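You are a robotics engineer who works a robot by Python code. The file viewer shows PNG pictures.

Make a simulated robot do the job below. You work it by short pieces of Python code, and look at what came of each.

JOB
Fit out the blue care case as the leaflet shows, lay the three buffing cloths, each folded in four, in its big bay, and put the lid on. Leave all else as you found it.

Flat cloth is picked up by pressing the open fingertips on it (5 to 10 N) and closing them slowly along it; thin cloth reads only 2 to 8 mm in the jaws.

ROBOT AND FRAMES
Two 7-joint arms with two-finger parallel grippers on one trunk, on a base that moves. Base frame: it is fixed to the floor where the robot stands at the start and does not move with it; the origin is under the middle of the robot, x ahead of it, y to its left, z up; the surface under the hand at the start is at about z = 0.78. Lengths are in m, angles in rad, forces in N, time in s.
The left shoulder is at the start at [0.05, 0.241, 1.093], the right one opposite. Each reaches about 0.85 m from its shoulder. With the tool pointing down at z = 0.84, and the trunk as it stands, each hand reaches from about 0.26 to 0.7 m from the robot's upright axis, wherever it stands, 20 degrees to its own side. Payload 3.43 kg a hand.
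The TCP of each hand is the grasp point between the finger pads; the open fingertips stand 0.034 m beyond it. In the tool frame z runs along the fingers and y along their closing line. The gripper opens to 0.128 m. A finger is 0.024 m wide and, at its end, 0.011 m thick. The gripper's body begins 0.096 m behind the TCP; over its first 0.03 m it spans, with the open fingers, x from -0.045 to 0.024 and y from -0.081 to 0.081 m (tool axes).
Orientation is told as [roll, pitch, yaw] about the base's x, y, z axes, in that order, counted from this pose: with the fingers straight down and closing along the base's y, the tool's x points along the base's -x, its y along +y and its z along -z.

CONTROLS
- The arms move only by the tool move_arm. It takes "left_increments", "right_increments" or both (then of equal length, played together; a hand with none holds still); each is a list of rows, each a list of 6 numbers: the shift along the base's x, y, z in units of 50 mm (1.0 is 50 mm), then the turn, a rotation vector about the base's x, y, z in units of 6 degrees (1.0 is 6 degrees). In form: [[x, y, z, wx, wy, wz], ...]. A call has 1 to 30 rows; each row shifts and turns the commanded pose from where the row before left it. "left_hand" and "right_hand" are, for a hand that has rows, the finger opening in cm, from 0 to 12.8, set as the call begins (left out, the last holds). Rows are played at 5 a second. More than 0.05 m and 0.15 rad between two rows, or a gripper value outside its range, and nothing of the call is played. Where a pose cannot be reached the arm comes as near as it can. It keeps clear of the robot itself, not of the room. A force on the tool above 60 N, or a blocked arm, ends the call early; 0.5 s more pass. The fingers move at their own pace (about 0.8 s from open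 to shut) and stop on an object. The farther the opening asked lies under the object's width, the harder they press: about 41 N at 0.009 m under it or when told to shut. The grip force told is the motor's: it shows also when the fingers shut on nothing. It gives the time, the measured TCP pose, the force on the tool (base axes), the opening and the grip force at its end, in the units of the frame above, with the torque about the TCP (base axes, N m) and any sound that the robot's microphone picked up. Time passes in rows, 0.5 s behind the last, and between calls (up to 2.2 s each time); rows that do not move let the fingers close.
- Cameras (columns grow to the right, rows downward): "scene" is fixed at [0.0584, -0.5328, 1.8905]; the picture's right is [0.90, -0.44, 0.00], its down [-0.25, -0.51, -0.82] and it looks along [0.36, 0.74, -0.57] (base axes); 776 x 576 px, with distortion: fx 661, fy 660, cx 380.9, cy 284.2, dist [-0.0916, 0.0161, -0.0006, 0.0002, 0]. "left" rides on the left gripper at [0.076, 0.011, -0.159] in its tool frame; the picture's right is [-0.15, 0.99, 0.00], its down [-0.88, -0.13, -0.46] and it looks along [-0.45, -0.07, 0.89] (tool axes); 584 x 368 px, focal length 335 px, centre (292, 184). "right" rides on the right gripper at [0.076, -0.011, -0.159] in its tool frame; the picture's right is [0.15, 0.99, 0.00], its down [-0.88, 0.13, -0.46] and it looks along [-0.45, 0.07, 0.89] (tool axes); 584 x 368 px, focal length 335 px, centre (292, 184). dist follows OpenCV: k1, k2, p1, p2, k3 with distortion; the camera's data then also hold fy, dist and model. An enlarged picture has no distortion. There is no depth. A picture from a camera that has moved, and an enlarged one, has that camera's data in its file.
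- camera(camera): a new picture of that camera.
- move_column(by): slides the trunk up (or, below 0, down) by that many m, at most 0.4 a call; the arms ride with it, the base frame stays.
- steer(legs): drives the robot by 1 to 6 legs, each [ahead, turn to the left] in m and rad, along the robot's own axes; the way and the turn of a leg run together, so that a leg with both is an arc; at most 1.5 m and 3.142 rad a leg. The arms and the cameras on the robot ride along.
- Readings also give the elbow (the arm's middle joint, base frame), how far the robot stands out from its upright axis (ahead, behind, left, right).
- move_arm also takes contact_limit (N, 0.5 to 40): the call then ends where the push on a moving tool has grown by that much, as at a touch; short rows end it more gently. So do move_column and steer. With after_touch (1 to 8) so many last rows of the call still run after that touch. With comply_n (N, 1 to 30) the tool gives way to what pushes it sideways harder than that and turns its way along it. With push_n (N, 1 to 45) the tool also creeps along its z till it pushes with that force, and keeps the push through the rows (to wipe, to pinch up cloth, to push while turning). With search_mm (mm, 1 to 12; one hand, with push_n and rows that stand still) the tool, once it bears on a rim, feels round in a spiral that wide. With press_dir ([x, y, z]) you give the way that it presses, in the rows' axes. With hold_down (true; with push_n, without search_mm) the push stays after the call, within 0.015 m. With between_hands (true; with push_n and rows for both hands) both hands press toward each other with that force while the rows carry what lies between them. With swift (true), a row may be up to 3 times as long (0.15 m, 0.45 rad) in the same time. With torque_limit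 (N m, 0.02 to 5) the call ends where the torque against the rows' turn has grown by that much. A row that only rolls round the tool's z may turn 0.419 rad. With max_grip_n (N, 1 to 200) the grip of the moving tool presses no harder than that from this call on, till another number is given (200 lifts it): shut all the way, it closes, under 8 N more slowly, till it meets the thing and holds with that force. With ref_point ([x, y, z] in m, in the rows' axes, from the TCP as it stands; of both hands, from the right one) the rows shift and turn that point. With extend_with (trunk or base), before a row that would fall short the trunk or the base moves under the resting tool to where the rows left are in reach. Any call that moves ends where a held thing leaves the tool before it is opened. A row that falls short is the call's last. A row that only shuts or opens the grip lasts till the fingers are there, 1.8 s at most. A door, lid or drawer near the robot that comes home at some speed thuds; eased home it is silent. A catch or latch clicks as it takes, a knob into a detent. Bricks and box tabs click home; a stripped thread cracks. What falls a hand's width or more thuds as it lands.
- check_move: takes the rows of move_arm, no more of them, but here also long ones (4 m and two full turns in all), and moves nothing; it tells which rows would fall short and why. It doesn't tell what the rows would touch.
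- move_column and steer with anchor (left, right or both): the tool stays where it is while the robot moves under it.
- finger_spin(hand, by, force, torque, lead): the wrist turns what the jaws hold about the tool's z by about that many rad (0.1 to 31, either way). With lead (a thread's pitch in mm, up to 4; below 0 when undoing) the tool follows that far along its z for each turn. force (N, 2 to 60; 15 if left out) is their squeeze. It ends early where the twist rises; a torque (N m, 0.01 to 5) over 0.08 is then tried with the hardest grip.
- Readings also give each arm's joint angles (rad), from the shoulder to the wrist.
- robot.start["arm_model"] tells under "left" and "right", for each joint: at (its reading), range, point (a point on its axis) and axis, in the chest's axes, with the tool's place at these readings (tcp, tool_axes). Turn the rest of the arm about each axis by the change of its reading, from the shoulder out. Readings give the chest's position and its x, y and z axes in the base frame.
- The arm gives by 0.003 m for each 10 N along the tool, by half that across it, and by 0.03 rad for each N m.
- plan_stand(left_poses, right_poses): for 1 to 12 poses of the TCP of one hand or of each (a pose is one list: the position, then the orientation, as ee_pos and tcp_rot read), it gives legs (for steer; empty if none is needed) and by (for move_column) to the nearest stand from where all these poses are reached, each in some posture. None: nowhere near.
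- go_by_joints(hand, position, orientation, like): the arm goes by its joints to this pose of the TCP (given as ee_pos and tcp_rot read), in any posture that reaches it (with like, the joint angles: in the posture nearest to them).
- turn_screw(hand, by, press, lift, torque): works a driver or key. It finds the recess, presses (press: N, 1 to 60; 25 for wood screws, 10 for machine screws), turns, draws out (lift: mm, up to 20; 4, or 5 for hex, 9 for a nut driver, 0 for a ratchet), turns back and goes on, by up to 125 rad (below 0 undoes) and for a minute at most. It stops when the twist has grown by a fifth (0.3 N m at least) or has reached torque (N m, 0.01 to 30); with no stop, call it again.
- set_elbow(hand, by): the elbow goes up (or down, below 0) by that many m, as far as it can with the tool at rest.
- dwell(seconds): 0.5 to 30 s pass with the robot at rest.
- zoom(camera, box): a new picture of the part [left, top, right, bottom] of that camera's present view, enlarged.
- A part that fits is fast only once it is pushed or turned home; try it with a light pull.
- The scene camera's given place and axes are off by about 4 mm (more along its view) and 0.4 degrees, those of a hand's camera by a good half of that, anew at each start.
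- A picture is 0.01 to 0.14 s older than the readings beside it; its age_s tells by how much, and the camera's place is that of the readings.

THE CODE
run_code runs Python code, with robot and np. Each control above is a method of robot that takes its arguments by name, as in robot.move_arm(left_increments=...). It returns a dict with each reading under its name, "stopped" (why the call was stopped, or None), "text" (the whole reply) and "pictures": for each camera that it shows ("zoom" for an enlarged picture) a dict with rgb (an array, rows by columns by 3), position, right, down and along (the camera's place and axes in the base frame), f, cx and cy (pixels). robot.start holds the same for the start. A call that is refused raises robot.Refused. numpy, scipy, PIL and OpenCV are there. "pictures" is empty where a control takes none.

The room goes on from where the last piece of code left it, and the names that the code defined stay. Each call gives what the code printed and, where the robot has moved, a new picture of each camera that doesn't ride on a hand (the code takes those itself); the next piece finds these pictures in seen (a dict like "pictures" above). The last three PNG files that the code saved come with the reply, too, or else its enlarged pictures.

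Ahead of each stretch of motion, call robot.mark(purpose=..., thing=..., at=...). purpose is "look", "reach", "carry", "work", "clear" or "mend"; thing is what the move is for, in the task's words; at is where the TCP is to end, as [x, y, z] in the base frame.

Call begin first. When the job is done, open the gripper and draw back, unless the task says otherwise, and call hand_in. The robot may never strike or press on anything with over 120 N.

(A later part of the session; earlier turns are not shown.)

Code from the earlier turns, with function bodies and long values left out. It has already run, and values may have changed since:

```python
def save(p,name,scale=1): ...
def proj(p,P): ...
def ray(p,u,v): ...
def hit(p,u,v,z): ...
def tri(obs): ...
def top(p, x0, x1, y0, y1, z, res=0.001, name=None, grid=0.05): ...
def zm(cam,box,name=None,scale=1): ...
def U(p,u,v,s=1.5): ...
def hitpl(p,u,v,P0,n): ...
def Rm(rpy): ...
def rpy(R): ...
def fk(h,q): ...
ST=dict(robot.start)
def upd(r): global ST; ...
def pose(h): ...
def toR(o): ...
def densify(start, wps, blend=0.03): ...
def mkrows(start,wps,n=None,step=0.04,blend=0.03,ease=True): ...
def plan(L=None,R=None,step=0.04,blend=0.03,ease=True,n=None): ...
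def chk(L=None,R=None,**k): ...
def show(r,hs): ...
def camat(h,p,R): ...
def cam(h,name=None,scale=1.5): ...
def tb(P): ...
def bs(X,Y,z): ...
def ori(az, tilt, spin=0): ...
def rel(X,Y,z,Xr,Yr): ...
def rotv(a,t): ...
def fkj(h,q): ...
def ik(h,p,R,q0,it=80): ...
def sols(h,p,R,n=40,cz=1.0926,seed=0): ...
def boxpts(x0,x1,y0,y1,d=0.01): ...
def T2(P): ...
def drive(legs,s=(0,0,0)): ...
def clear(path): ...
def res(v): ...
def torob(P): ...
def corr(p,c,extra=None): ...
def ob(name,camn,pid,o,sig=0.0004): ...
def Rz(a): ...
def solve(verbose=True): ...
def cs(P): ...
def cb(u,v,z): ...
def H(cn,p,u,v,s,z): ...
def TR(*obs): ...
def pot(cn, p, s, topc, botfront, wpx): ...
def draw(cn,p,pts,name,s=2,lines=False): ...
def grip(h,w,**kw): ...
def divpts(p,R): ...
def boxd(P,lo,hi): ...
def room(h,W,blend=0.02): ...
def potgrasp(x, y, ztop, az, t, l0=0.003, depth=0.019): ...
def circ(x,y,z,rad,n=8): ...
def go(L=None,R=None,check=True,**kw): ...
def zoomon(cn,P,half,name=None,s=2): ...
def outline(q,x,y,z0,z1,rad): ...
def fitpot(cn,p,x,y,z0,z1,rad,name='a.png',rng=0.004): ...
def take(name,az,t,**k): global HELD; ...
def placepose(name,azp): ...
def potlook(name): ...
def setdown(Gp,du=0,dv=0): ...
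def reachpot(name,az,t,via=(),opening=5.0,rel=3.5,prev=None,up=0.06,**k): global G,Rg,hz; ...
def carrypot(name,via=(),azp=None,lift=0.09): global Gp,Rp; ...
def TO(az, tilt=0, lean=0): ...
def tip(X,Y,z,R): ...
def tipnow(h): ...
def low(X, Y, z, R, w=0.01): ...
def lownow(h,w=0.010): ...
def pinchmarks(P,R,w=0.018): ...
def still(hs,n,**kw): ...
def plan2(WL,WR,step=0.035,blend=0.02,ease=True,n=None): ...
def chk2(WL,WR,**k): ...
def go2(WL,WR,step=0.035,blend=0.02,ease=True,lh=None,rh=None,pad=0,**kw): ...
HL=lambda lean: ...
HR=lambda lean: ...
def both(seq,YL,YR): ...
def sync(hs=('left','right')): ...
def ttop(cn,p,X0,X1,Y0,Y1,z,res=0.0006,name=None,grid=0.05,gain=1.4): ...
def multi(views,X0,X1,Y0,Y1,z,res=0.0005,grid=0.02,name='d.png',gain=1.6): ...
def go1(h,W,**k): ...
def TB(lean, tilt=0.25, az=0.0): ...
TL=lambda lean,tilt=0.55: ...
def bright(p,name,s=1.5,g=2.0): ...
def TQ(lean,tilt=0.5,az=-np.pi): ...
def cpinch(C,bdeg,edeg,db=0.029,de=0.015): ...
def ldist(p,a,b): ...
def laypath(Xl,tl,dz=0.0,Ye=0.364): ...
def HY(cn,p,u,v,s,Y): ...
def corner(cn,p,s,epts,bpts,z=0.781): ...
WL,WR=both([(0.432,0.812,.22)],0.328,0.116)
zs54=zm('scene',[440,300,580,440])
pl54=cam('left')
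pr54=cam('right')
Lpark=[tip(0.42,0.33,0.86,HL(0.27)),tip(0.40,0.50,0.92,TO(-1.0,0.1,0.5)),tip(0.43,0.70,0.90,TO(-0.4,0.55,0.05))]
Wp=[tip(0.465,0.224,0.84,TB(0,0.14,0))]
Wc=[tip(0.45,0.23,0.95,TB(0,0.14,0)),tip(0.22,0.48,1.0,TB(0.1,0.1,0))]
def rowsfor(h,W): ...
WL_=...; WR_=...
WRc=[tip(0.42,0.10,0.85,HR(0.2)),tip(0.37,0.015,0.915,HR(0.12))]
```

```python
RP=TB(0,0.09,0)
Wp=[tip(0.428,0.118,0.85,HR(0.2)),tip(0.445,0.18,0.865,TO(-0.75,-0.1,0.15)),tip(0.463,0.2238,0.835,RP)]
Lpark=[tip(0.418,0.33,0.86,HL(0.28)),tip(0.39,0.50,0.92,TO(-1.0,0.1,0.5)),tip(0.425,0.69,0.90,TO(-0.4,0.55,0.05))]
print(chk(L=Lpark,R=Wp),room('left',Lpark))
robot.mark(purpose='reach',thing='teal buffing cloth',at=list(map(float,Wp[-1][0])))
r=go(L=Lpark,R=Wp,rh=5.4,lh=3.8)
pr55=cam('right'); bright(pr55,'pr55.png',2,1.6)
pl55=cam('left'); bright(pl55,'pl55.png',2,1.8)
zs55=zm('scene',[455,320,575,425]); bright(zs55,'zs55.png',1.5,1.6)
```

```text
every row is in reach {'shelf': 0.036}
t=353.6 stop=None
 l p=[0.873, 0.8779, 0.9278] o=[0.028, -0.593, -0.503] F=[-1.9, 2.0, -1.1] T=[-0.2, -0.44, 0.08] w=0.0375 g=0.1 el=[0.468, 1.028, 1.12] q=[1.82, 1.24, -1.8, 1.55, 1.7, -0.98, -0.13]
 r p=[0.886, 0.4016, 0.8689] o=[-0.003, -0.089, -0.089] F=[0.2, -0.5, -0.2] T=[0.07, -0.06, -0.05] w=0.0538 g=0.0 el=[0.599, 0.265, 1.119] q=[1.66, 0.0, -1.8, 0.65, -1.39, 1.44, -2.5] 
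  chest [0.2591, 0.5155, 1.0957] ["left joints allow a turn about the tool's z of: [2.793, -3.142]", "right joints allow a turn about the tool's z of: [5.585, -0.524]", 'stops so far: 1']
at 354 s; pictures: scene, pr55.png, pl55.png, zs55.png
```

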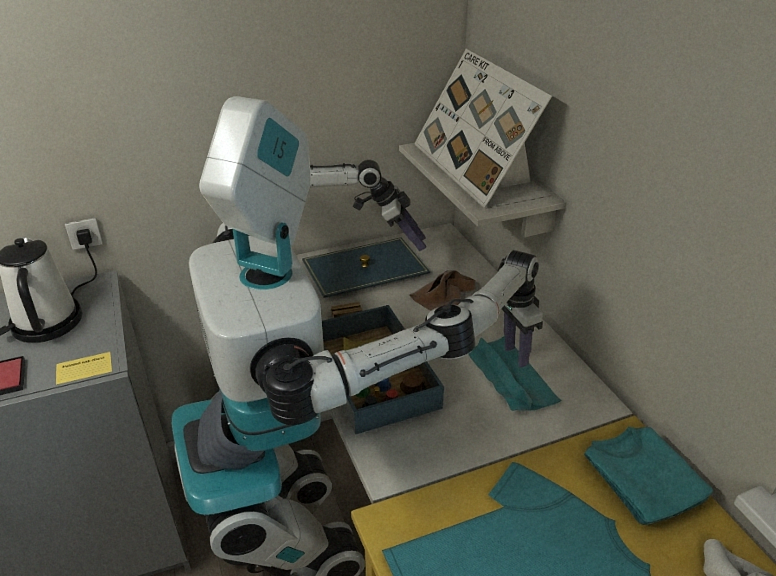

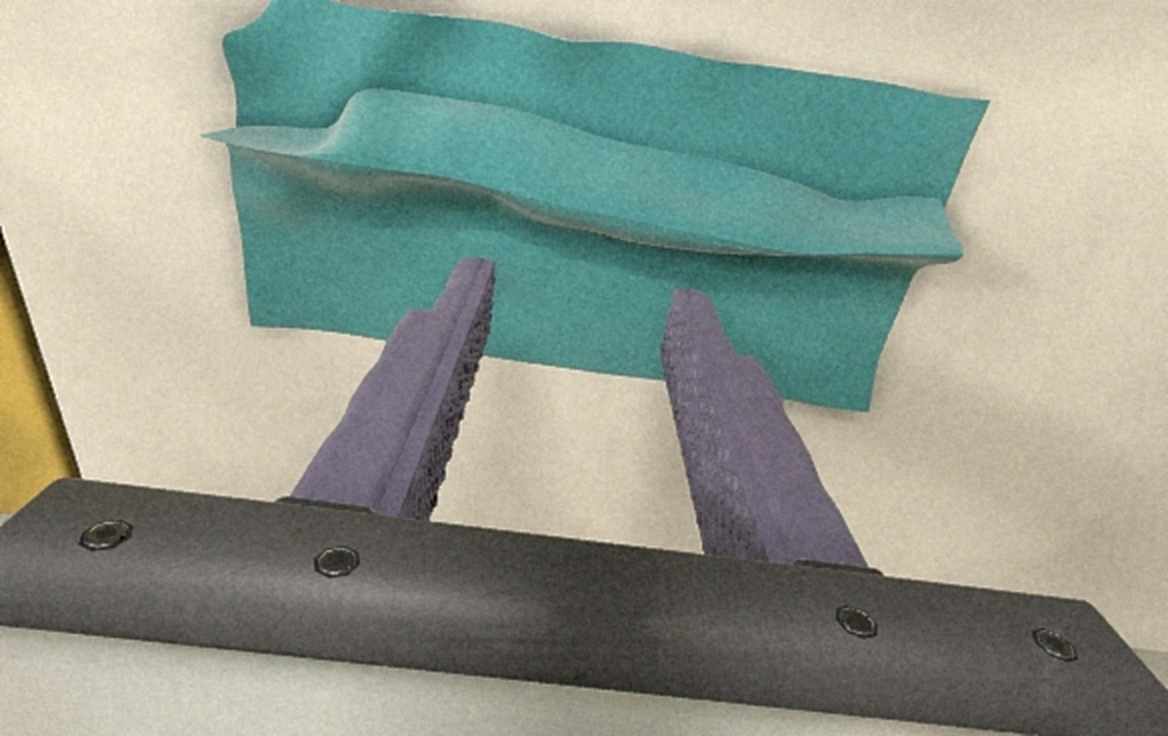

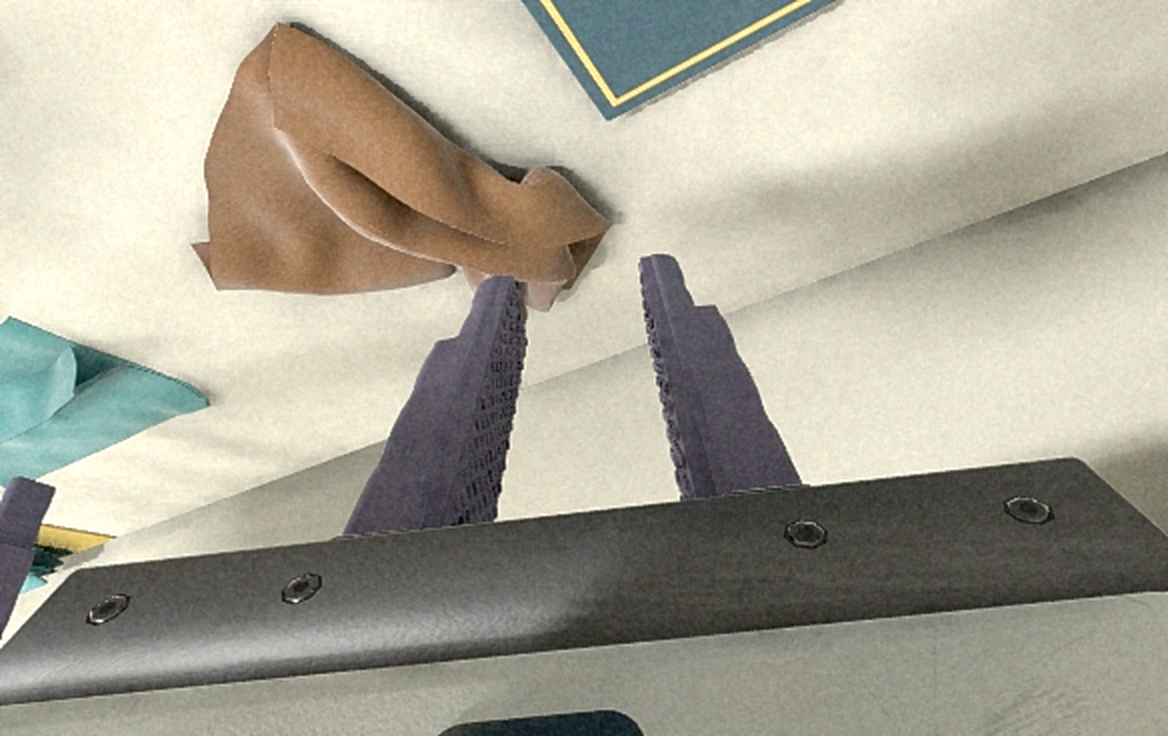

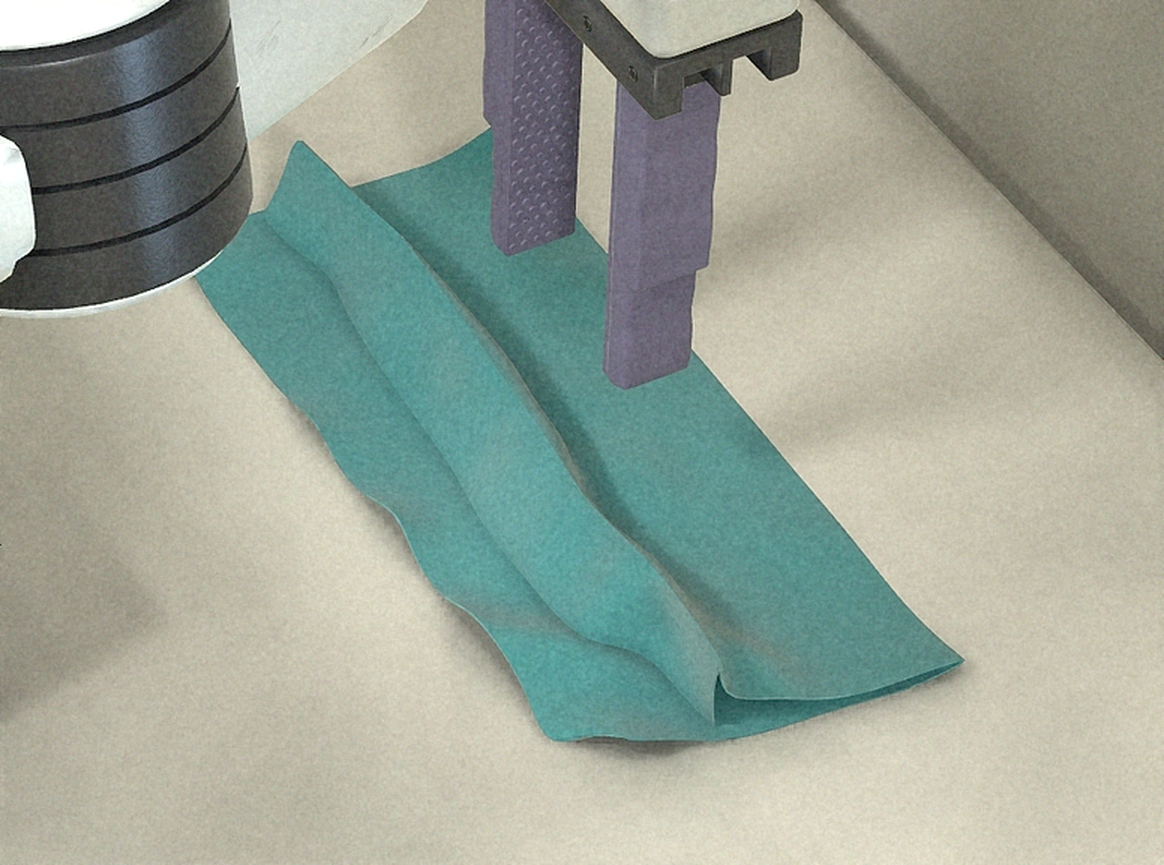

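```python
a=tb(H('right',pr55,250,325,2,0.785)); b_=tb(H('right',pr55,868,411,2,0.785)); print(a,b_,(a+b_)/2)
print(tb(H('right',pr55,990,101,2,0.781)),tb(H('right',pr55,236,110,2,0.781)))
Ym=(a[1]+b_[1])/2
W=[tip(0.466,Ym,0.7855,RP)]
robot.mark(purpose='reach',thing='teal buffing cloth',at=list(map(float,W[-1][0])))
r=go(R=W,step=0.02)
robot.mark(purpose='work',thing='teal buffing cloth',at=list(map(float,W[-1][0])))
r=still(['right'],4,push_n=8,press_dir=[0,0,-1])
r=still(['right'],8,push_n=8,press_dir=[0,0,-1],right_hand=0,max_grip_n=7.9)
pr56=cam('right'); bright(pr56,'pr56.png',2,1.6)
zs56=zm('scene',[455,320,575,425]); bright(zs56,'zs56.png',1.5,1.6)
```

```text
[0.5171 0.096  0.785 ] [0.5175 0.3547 0.785 ] [0.5173 0.2254 0.785 ]
[0.3924 0.3496 0.781 ] [0.4343 0.0989 0.781 ]
t=354.7 stop=None
 r p=[0.8894, 0.4027, 0.8196] o=[-0.004, -0.089, -0.091] F=[1.2, 1.3, 0.0] T=[-0.21, 0.17, 0.02] w=0.0538 g=0.1 el=[0.6, 0.275, 1.091] q=[1.57, -0.03, -1.82, 0.58, -1.42, 1.36, -2.52] 
  chest [0.2591, 0.5156, 1.0957] ["right joints allow a turn about the tool's z of: [5.585, -0.349]", 'stops so far: 1']
t=355.9 stop=None
 r p=[0.8892, 0.4026, 0.8164] o=[-0.002, -0.089, -0.091] F=[-1.0, 0.4, 8.4] T=[-0.05, 0.13, 0.06] w=0.0538 g=0.1 el=[0.6, 0.275, 1.089] q=[1.56, -0.03, -1.82, 0.58, -1.42, 1.36, -2.52] 
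  chest [0.2584, 0.5157, 1.0958] ["right joints allow a turn about the tool's z of: [5.585, -0.349]", 'stops so far: 1']
{'right': array([0.461 , 0.2247, 0.782 ])}
t=361.9 stop=None
 r p=[0.8899, 0.4022, 0.8165] o=[0.0, -0.094, -0.091] F=[0.8, 0.7, 7.9] T=[-0.39, 0.03, -0.07] w=0.0022 g=9.0 el=[0.6, 0.274, 1.089] q=[1.57, -0.03, -1.82, 0.58, -1.42, 1.35, -2.52] 
  chest [0.2584, 0.5157, 1.0957] ["right joints allow a turn about the tool's z of: [5.585, -0.349]", 'stops so far: 1']
{'right': array([0.4616, 0.2244, 0.7821])}
at 362 s; pictures: scene, pr56.png, zs56.png
```

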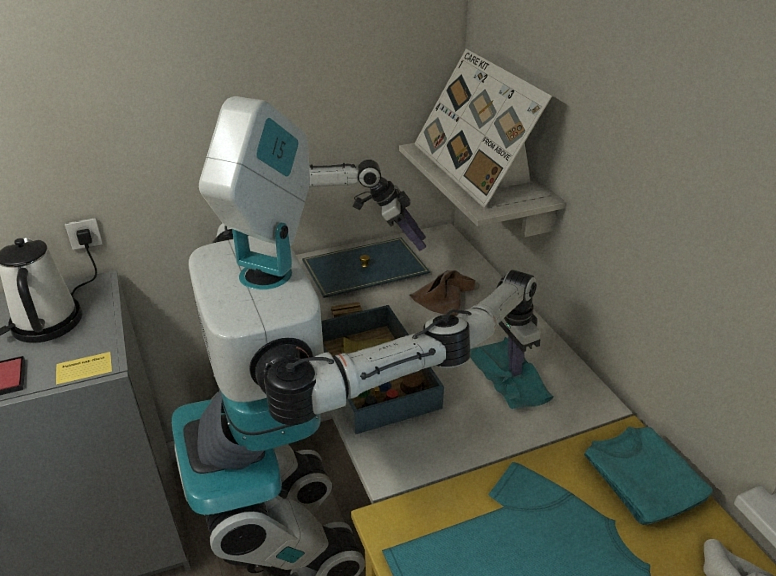

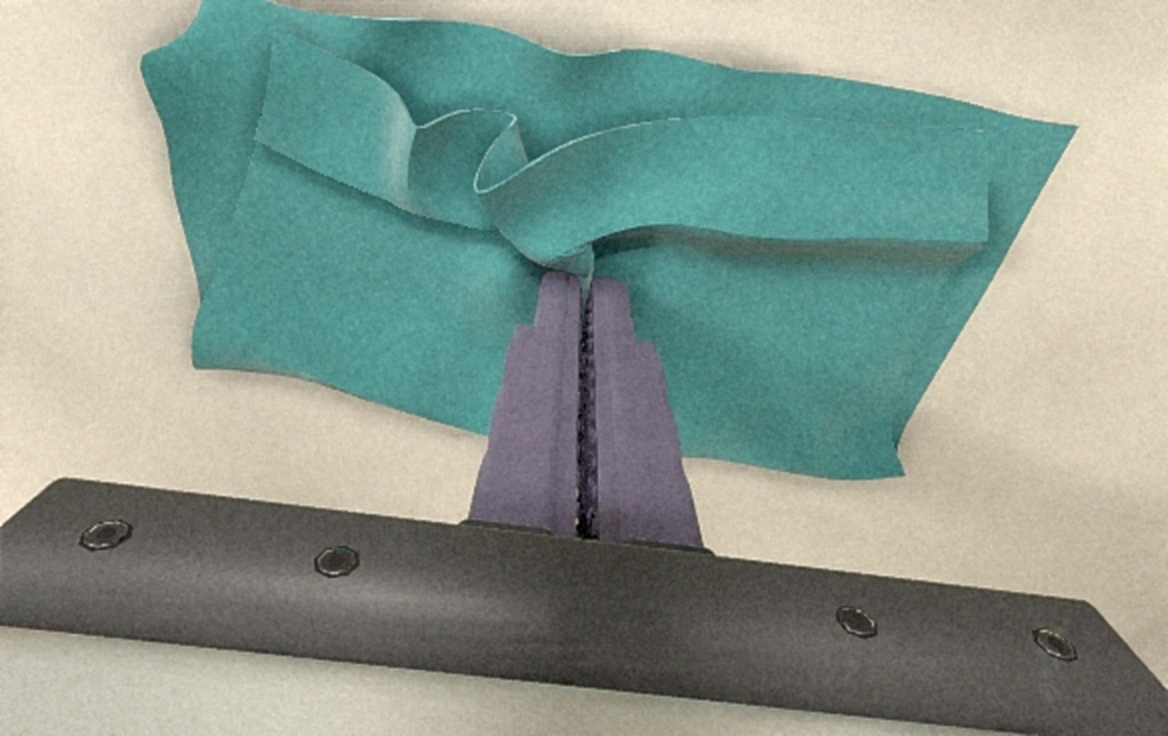

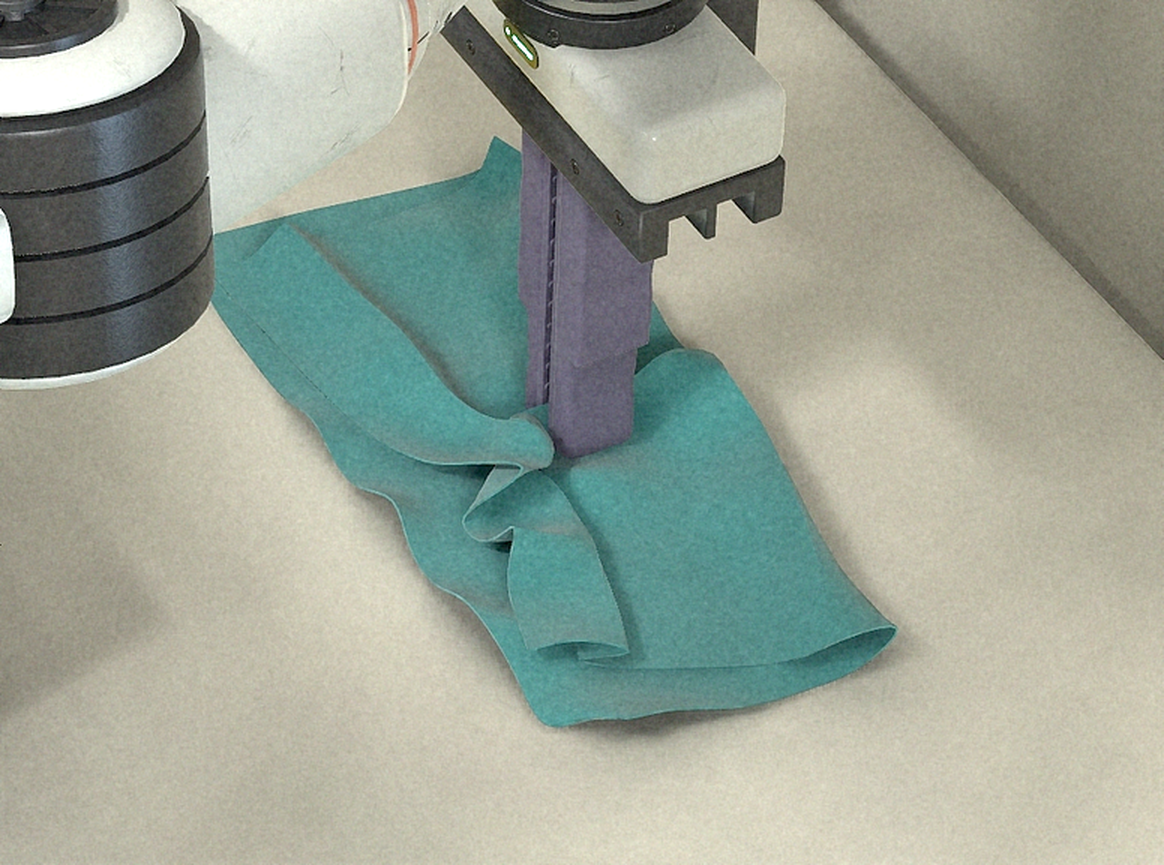

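```python
for (u,v) in [(142,62),(168,170),(192,265),(200,305),(1077,126),(1030,200),(990,270),(930,380),(897,445)]: print('bottom',np.round(tb(H('right',pr56,u,v,2,0.782)),4))
for (u,v) in [(273,35),(240,205),(988,185),(975,258)]: print('top',np.round(tb(H('right',pr56,u,v,2,0.787)),4))
for (u,v) in [(193,365),(903,475)]: print('crease',np.round(tb(H('right',pr56,u,v,2,0.79)),4))
for (u,v) in [(555,726),(650,716),(750,706),(830,680)]: print('s',np.round(tb(H('scene',zs56,u,v,1.5,0.782)),4))
for (u,v) in [(555,740),(650,740),(750,732),(850,700)]: print('s0',np.round(tb(H('scene',zs55,u,v,1.5,0.782)),4))
for (u,v) in [(215,235),(350,203),(478,172)]: print('sL',np.round(tb(H('scene',zs56,u,v,1.5,0.782)),4))
for (u,v) in [(250,213),(355,185),(440,162)]: print('sL0',np.round(tb(H('scene',zs55,u,v,1.5,0.782)),4))
```

```text
bottom [0.415  0.1037 0.782 ]
bottom [0.4426 0.1052 0.782 ]
bottom [0.4711 0.1071 0.782 ]
bottom [0.4847 0.1074 0.782 ]
bottom [0.3938 0.3457 0.782 ]
bottom [0.4143 0.3435 0.782 ]
bottom [0.4359 0.3425 0.782 ]
bottom [0.4756 0.3415 0.782 ]
bottom [0.5032 0.3417 0.782 ]
top [0.4027 0.1397 0.787 ]
top [0.4477 0.1263 0.787 ]
top [0.411  0.3269 0.787 ]
top [0.4313 0.3331 0.787 ]
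crease [0.5021 0.1064 0.79  ]
crease [0.5097 0.3434 0.79  ]
s [0.3961 0.118  0.782 ]
s [0.4233 0.1114 0.782 ]
s [0.452  0.1042 0.782 ]
s [0.479  0.1046 0.782 ]
s0 [0.3933 0.1132 0.782 ]
s0 [0.4183 0.1033 0.782 ]
s0 [0.4464 0.0955 0.782 ]
s0 [0.4799 0.0957 0.782 ]
sL [0.4071 0.3443 0.782 ]
sL [0.4546 0.3423 0.782 ]
sL [0.5005 0.3407 0.782 ]
sL0 [0.4226 0.3498 0.782 ]
sL0 [0.4605 0.3496 0.782 ]
sL0 [0.4917 0.3496 0.782 ]
at 362 s; pictures: none, as the robot has not moved
```

```python
sync(['right'])
t=tipnow('right')
RP=TB(0,0.04,0)
W0=[tip(t[0],t[1],0.80,TB(0,0.09,0))]
W=[tip(0.464,0.215,0.835,TB(0,0.08,0)),tip(0.456,0.142,0.83,RP)]
robot.mark(purpose='mend',thing='teal buffing cloth',at=list(map(float,W[-1][0])))
r=go(R=[tip(t[0],t[1],0.788,TB(0,0.09,0))],rh=2.0,max_grip_n=30,step=0.002)
r=go(R=[tip(t[0],t[1],0.815,TB(0,0.09,0))]+W,rh=4.6,step=0.025)
pr57=cam('right'); bright(pr57,'pr57.png',2,1.6)
zs57=zm('scene',[455,320,575,425]); bright(zs57,'zs57.png',1.5,1.6)
```

```text
t=362.9 stop=None
 r p=[0.8893, 0.4027, 0.8168] o=[-0.002, -0.094, -0.091] F=[0.2, 0.5, -0.1] T=[-0.18, -0.1, -0.02] w=0.0202 g=0.1 el=[0.6, 0.273, 1.09] q=[1.57, -0.02, -1.82, 0.6, -1.42, 1.35, -2.52] 
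  chest [0.2589, 0.5156, 1.0956] ["right joints allow a turn about the tool's z of: [5.585, -0.349]", 'stops so far: 1']
t=364.7 stop=None
 r p=[0.8722, 0.3212, 0.8597] o=[-0.002, -0.038, -0.089] F=[2.2, 1.6, -0.2] T=[-0.26, 0.47, -0.01] w=0.0462 g=0.1 el=[0.59, 0.197, 1.118] q=[1.66, 0.22, -1.79, 0.82, -1.39, 1.45, -2.56] 
  chest [0.2591, 0.5157, 1.0957] ["right joints allow a turn about the tool's z of: [5.585, -0.349]", 'stops so far: 1']
at 365 s; pictures: scene, pr57.png, zs57.png
```

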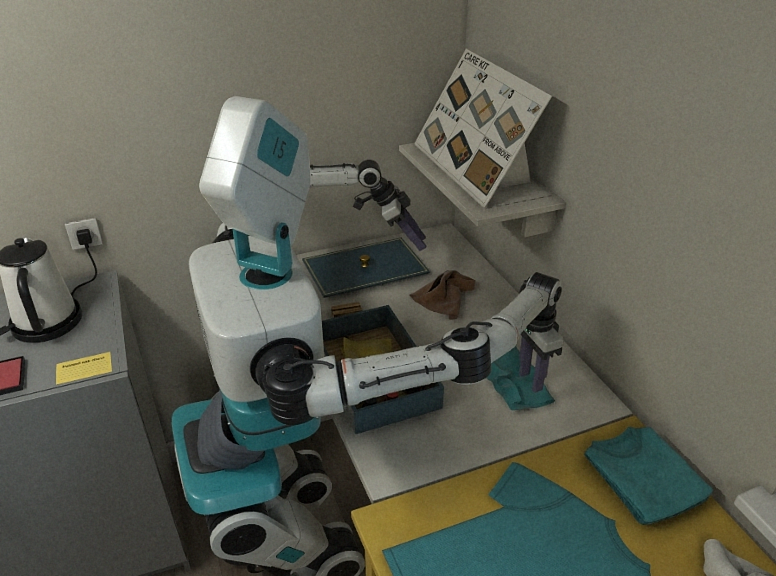

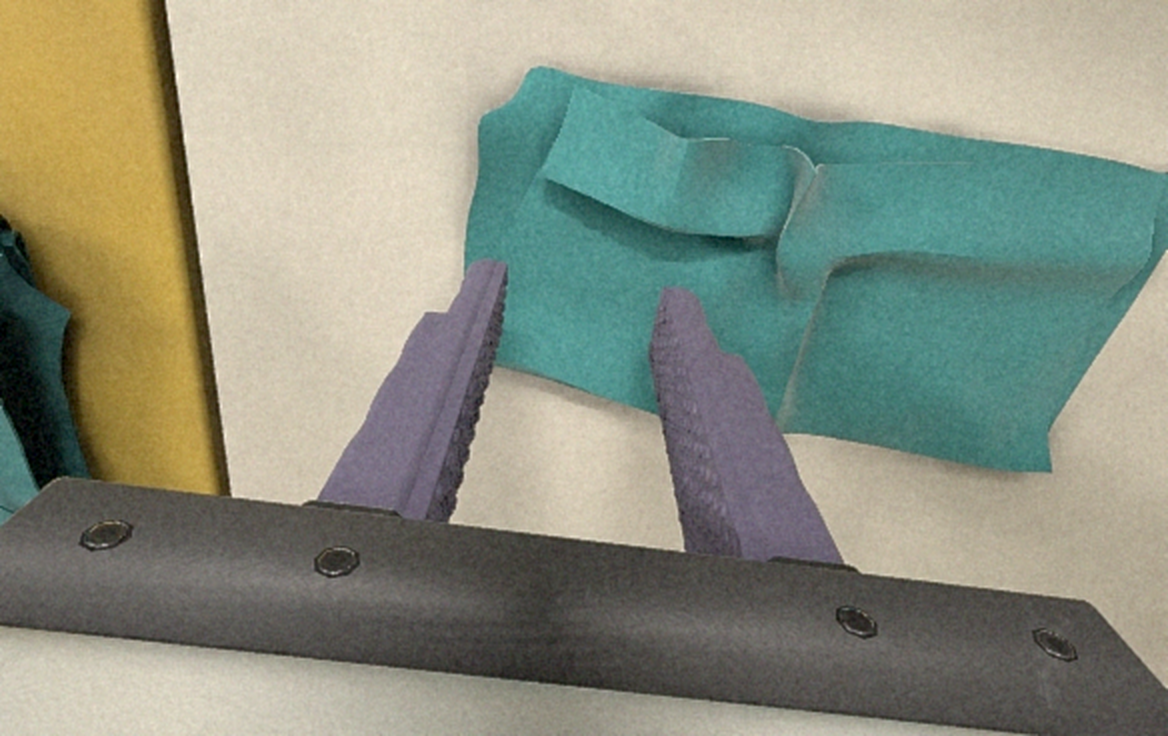

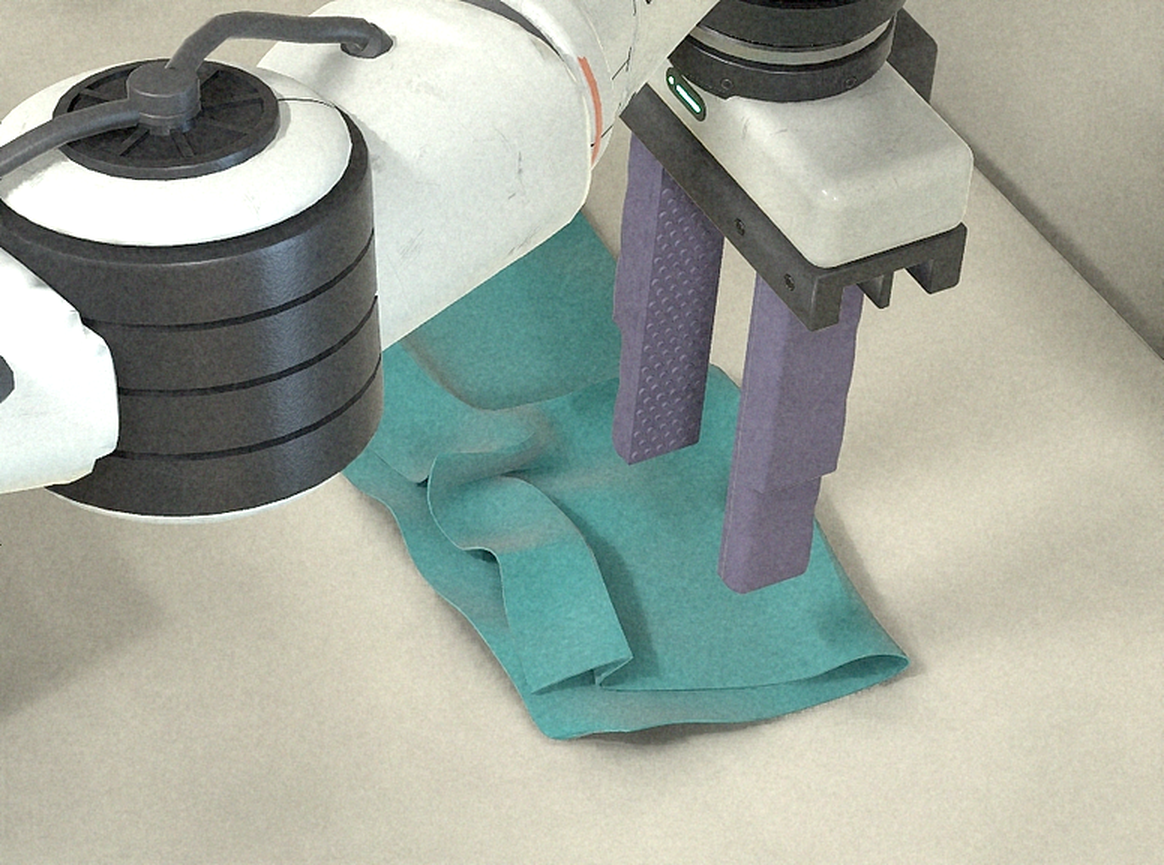

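```python
zr57=zm('right',[215,60,355,190]); bright(zr57,'zr57.png',2,1.3)
for (u,v) in [(650,730),(720,722),(790,714),(860,690),(908,660)]: print('bottom',np.round(tb(H('scene',zs57,u,v,1.5,0.782)),4))
for (u,v) in [(597,686),(680,690),(750,688),(810,678)]: print('top',np.round(tb(H('scene',zs57,u,v,1.5,0.784)),4))
for (u,v) in [(478,160),(468,220),(465,265)]: print('rb',np.round(tb(H('right',pr57,u,v,2,0.782)),4))
for (u,v) in [(535,180),(518,212),(505,250)]: print('rt',np.round(tb(H('right',pr57,u,v,2,0.784)),4))
print('pleat',np.round(tb(TR(('right',pr57,546,179,2),('scene',zs57,632,657,1.5))[0]),4),[np.round(tb(H('right',pr57,u,v,2,0.797)),4) for u,v in [(620,212),(670,230)]])
print('crease',[np.round(tb(H('right',pr57,u,v,2,0.786)),4) for u,v in [(500,364),(640,407)]])
```

```text
bottom [0.4204 0.1066 0.782 ]
bottom [0.4406 0.102  0.782 ]
bottom [0.4609 0.0973 0.782 ]
bottom [0.4848 0.098  0.782 ]
bottom [0.5044 0.1031 0.782 ]
top [0.4143 0.1256 0.784 ]
top [0.4355 0.1155 0.784 ]
top [0.4546 0.1087 0.784 ]
top [0.4727 0.1058 0.784 ]
rb [0.425  0.1021 0.782 ]
rb [0.4464 0.1001 0.782 ]
rb [0.4635 0.1002 0.782 ]
rt [0.4283 0.1221 0.784 ]
rt [0.4402 0.1175 0.784 ]
rt [0.4547 0.1143 0.784 ]
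pleat [0.4254 0.1261 0.7911] [array([0.4311, 0.1516, 0.797 ]), array([0.4345, 0.1692, 0.797 ])]
crease [array([0.5008, 0.1169, 0.786 ]), array([0.5119, 0.1747, 0.786 ])]
at 365 s; pictures: zr57.png
```

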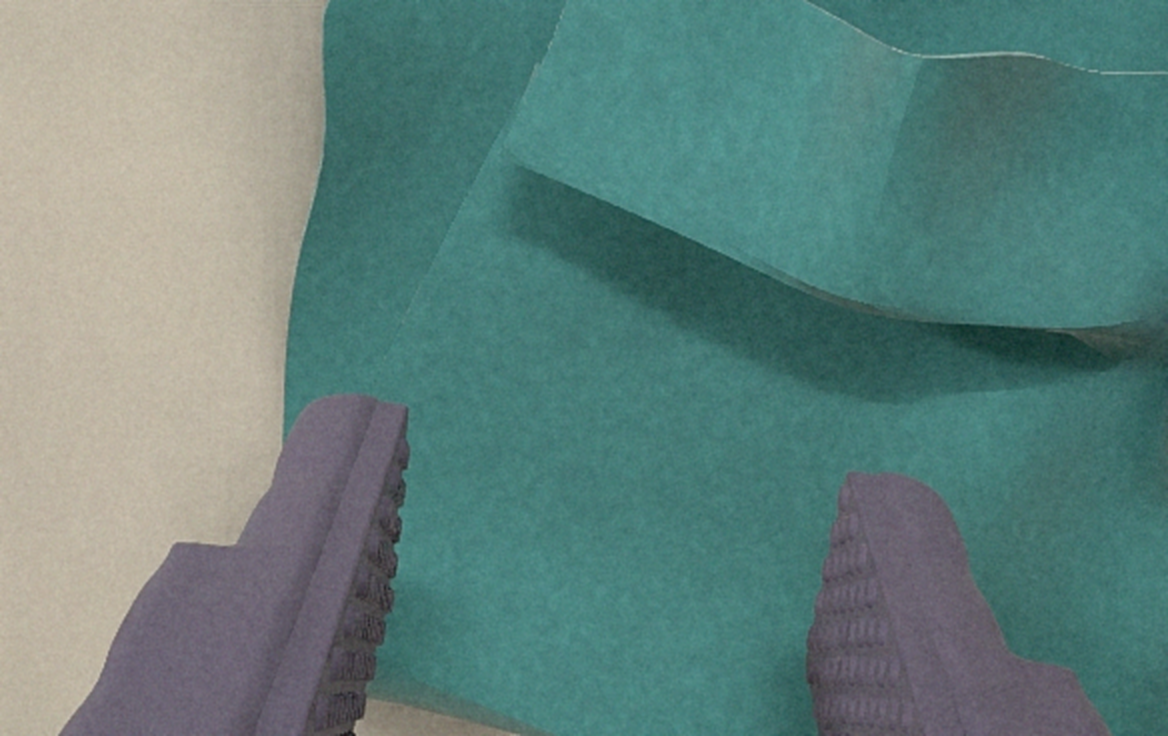

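```python
sync(['right'])
RP=TB(0.022,0.02,0)
W=[tip(0.452,0.1315,0.80,RP),tip(0.452,0.1315,0.785,RP)]
robot.mark(purpose='reach',thing='teal buffing cloth',at=list(map(float,W[-1][0])))
r=go(R=W,step=0.015,blend=0.004)
robot.mark(purpose='work',thing='teal buffing cloth',at=list(map(float,W[-1][0])))
r=still(['right'],4,push_n=7,press_dir=[0,0,-1])
zr58=zm('right',[215,80,375,200]); bright(zr58,'zr58.png',2,1.3)
zs58=zm('scene',[490,365,570,425]); bright(zs58,'zs58.png',1.5,1.6)
```

```text
t=365.8 stop=None
 r p=[0.8684, 0.3107, 0.818] o=[0.019, -0.021, -0.089] F=[0.7, 1.1, 0.9] T=[-0.19, 0.15, 0.07] w=0.0462 g=0.1 el=[0.589, 0.189, 1.096] q=[1.58, 0.25, -1.8, 0.82, -1.4, 1.39, -2.58] 
  chest [0.2591, 0.5156, 1.0957] ["right joints allow a turn about the tool's z of: [5.585, -0.349]", 'stops so far: 1']
t=367.0 stop=None
 r p=[0.8685, 0.3111, 0.8159] o=[0.014, -0.024, -0.089] F=[-0.7, 0.6, 8.1] T=[-0.43, 0.22, 0.08] w=0.0462 g=0.5 el=[0.59, 0.191, 1.094] q=[1.58, 0.24, -1.8, 0.81, -1.41, 1.39, -2.58] 
  chest [0.2585, 0.5158, 1.0958] ["right joints allow a turn about the tool's z of: [5.585, -0.349]", 'stops so far: 1']
{'right': array([0.4505, 0.1323, 0.7819])}
at 367 s; pictures: scene, zr58.png, zs58.png
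```

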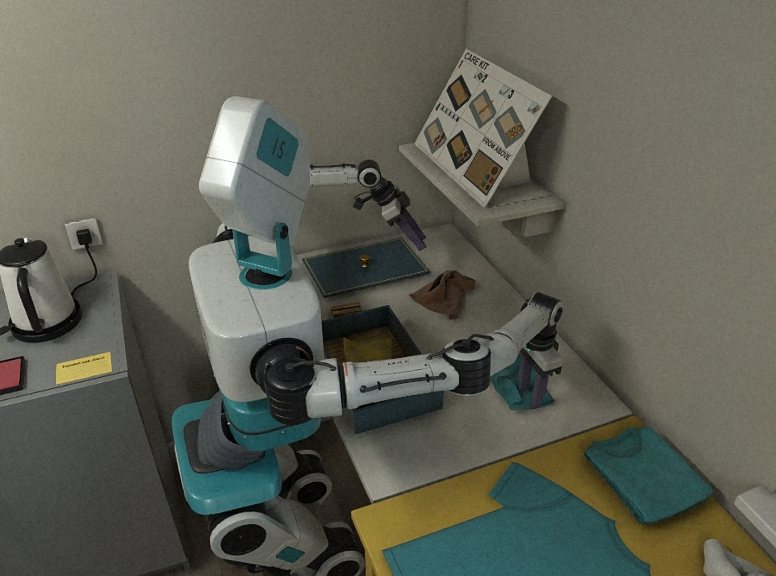

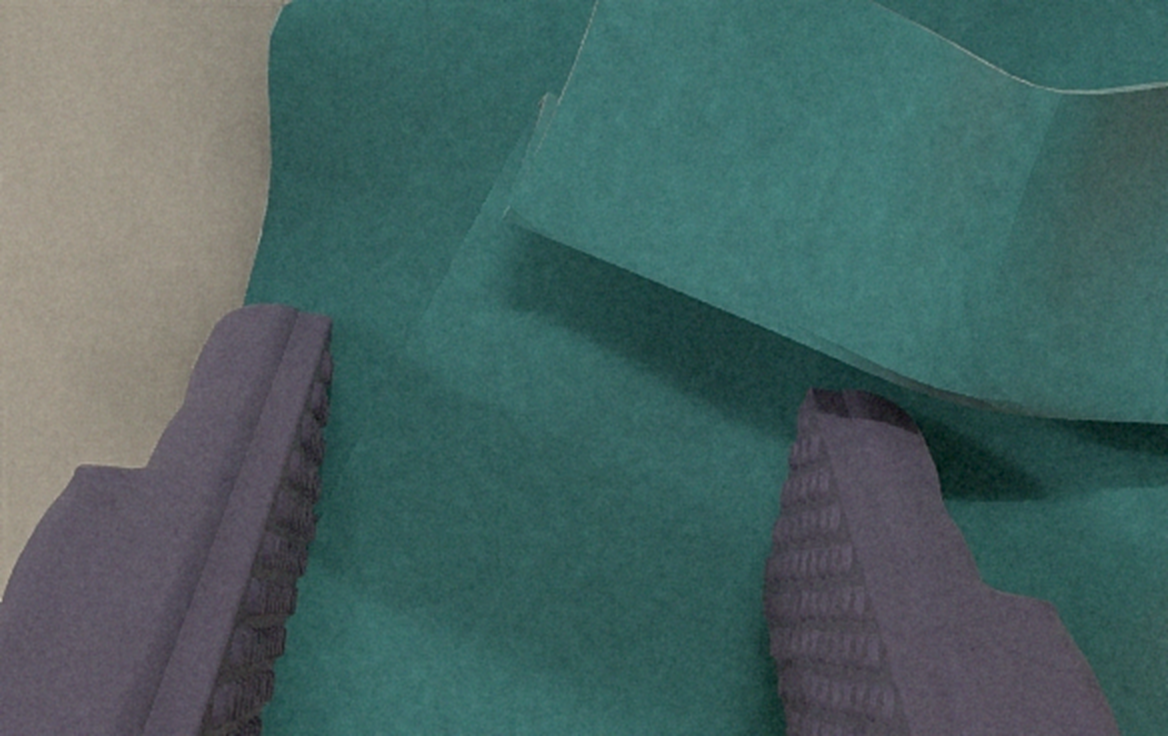

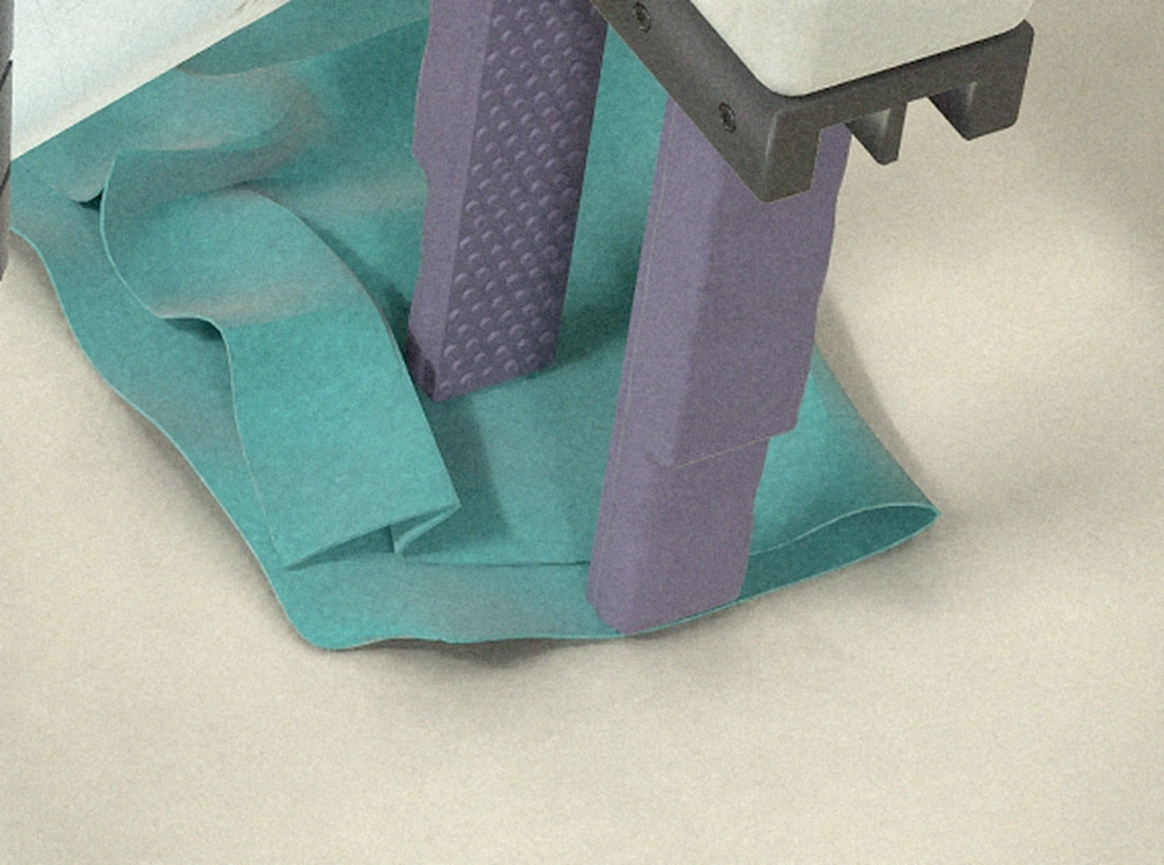

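```python
rows=[[0,0,0,float(-0.011/np.radians(6)),0,0]]+[[0]*6]*2
r=robot.move_arm(right_increments=rows,push_n=7,press_dir=[0,0,-1],ref_point=[0,0,-0.034]); ST.update(r)
print(r['right_wrist_force'],r['right_ft_torque'],r['right_tcp_rot'],tipnow('right'))
r=still(['right'],8,push_n=7,press_dir=[0,0,-1],right_hand=0,max_grip_n=7.5)
pr59=cam('right'); bright(pr59,'pr59.png',2,1.6)
zs59=zm('scene',[490,365,570,425]); bright(zs59,'zs59.png',1.5,1.6)
```

```text
[-0.2, 0.3, 7.1] [-0.33, 0.18, 0.07] [0.009, -0.024, -0.089] [0.452  0.1323 0.7818]
t=373.0 stop=None
 r p=[0.8688, 0.3115, 0.8157] o=[0.011, -0.024, -0.087] F=[0.1, 1.0, 7.0] T=[-0.15, 0.1, -0.01] w=0.0031 g=10.6 el=[0.59, 0.192, 1.094] q=[1.58, 0.24, -1.8, 0.81, -1.41, 1.39, -2.58] 
  chest [0.2585, 0.5158, 1.0957] ["right joints allow a turn about the tool's z of: [5.585, -0.349]", 'stops so far: 1']
{'right': array([0.4507, 0.1326, 0.7817])}
at 373 s; pictures: scene, pr59.png, zs59.png
```

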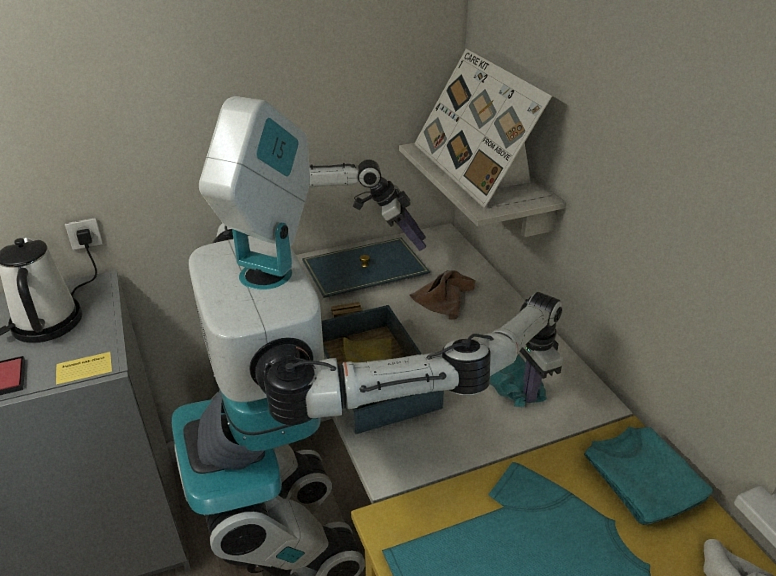

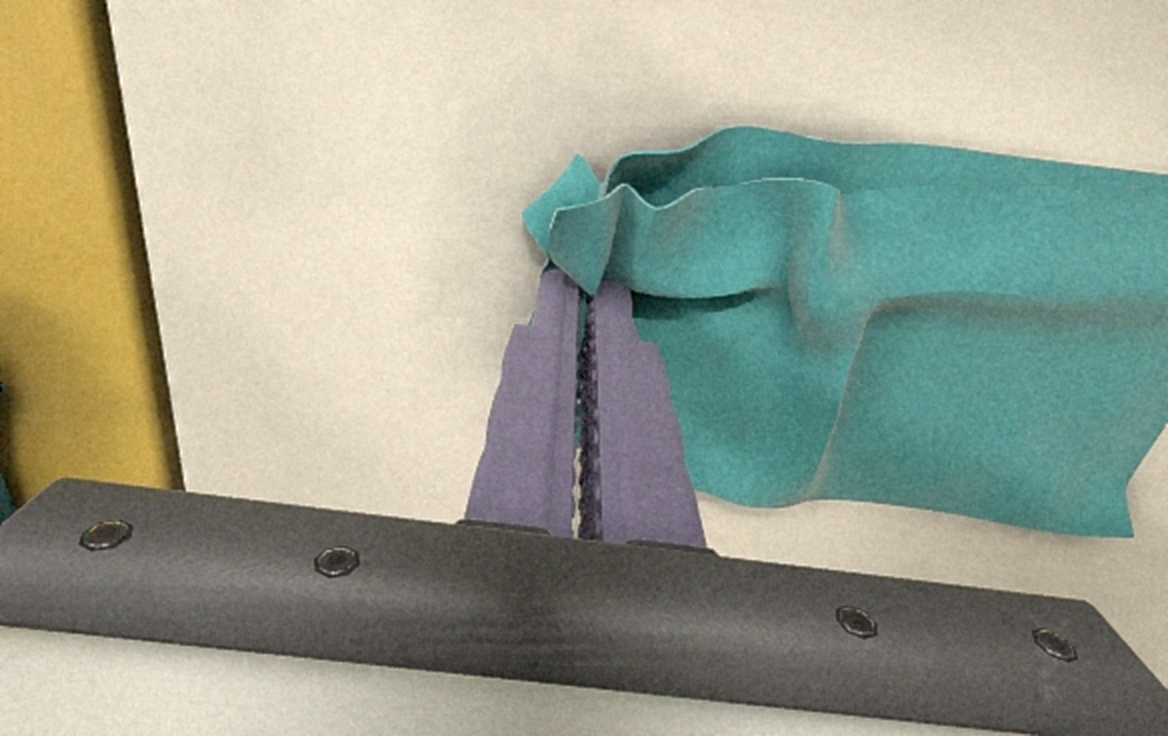

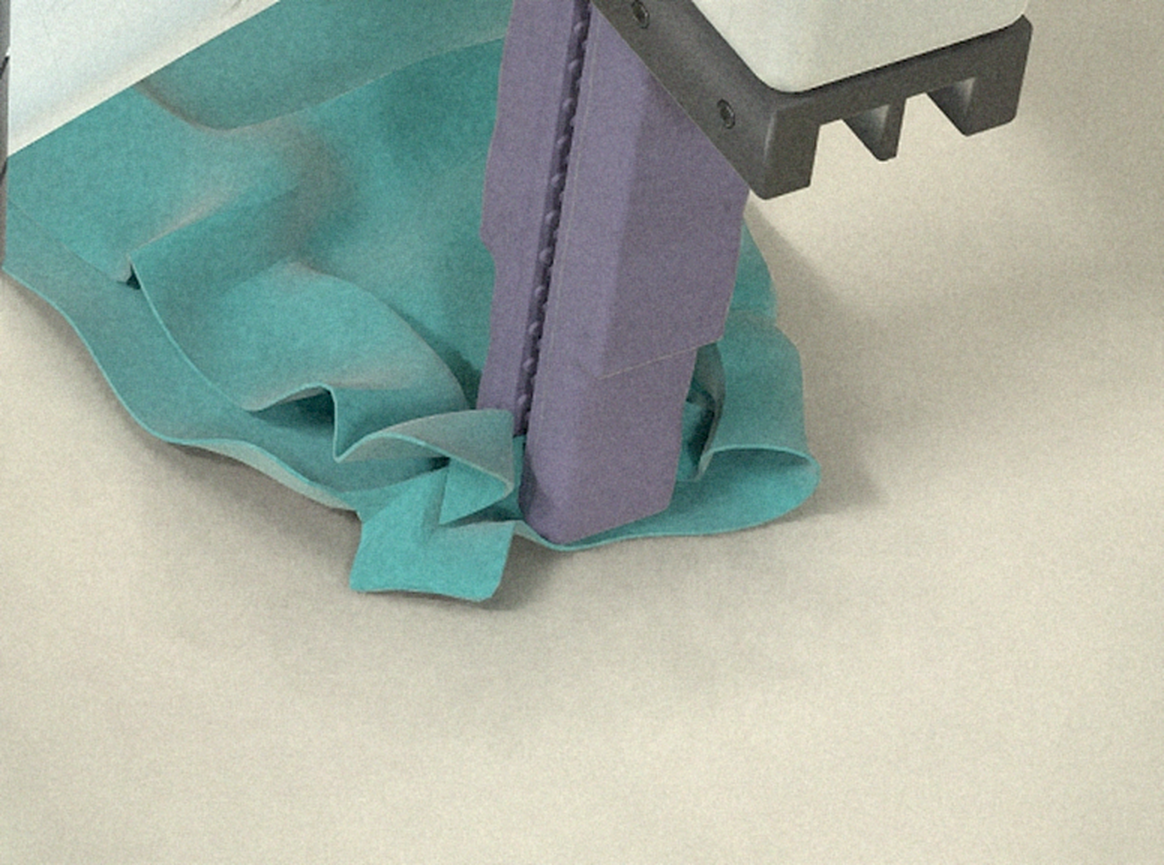

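```python
W=[tip(0.452,0.14,0.82,TB(0.02,0.03,0)),tip(0.448,0.17,0.875,TB(0.05,0.05,0))]
robot.mark(purpose='work',thing='teal buffing cloth',at=list(map(float,W[-1][0])))
r=go(R=W,step=0.018,rh=0,max_grip_n=40)
sync(['right'])
pr60=cam('right'); bright(pr60,'pr60.png',2,1.6)
zs60=zm('scene',[465,325,575,415]); bright(zs60,'zs60.png',1.5,1.6)
```

```text
t=374.8 stop=None
 r p=[0.8663, 0.3479, 0.9049] o=[0.037, -0.047, -0.087] F=[-0.2, 0.2, -0.8] T=[-0.09, -0.11, 0.09] w=0.0025 g=41.2 el=[0.589, 0.199, 1.138] q=[1.72, 0.22, -1.74, 0.86, -1.37, 1.51, -2.5] 
  chest [0.2591, 0.5157, 1.0957] ["right joints allow a turn about the tool's z of: [5.585, -0.524]", 'stops so far: 1']
at 375 s; pictures: scene, pr60.png, zs60.png
```

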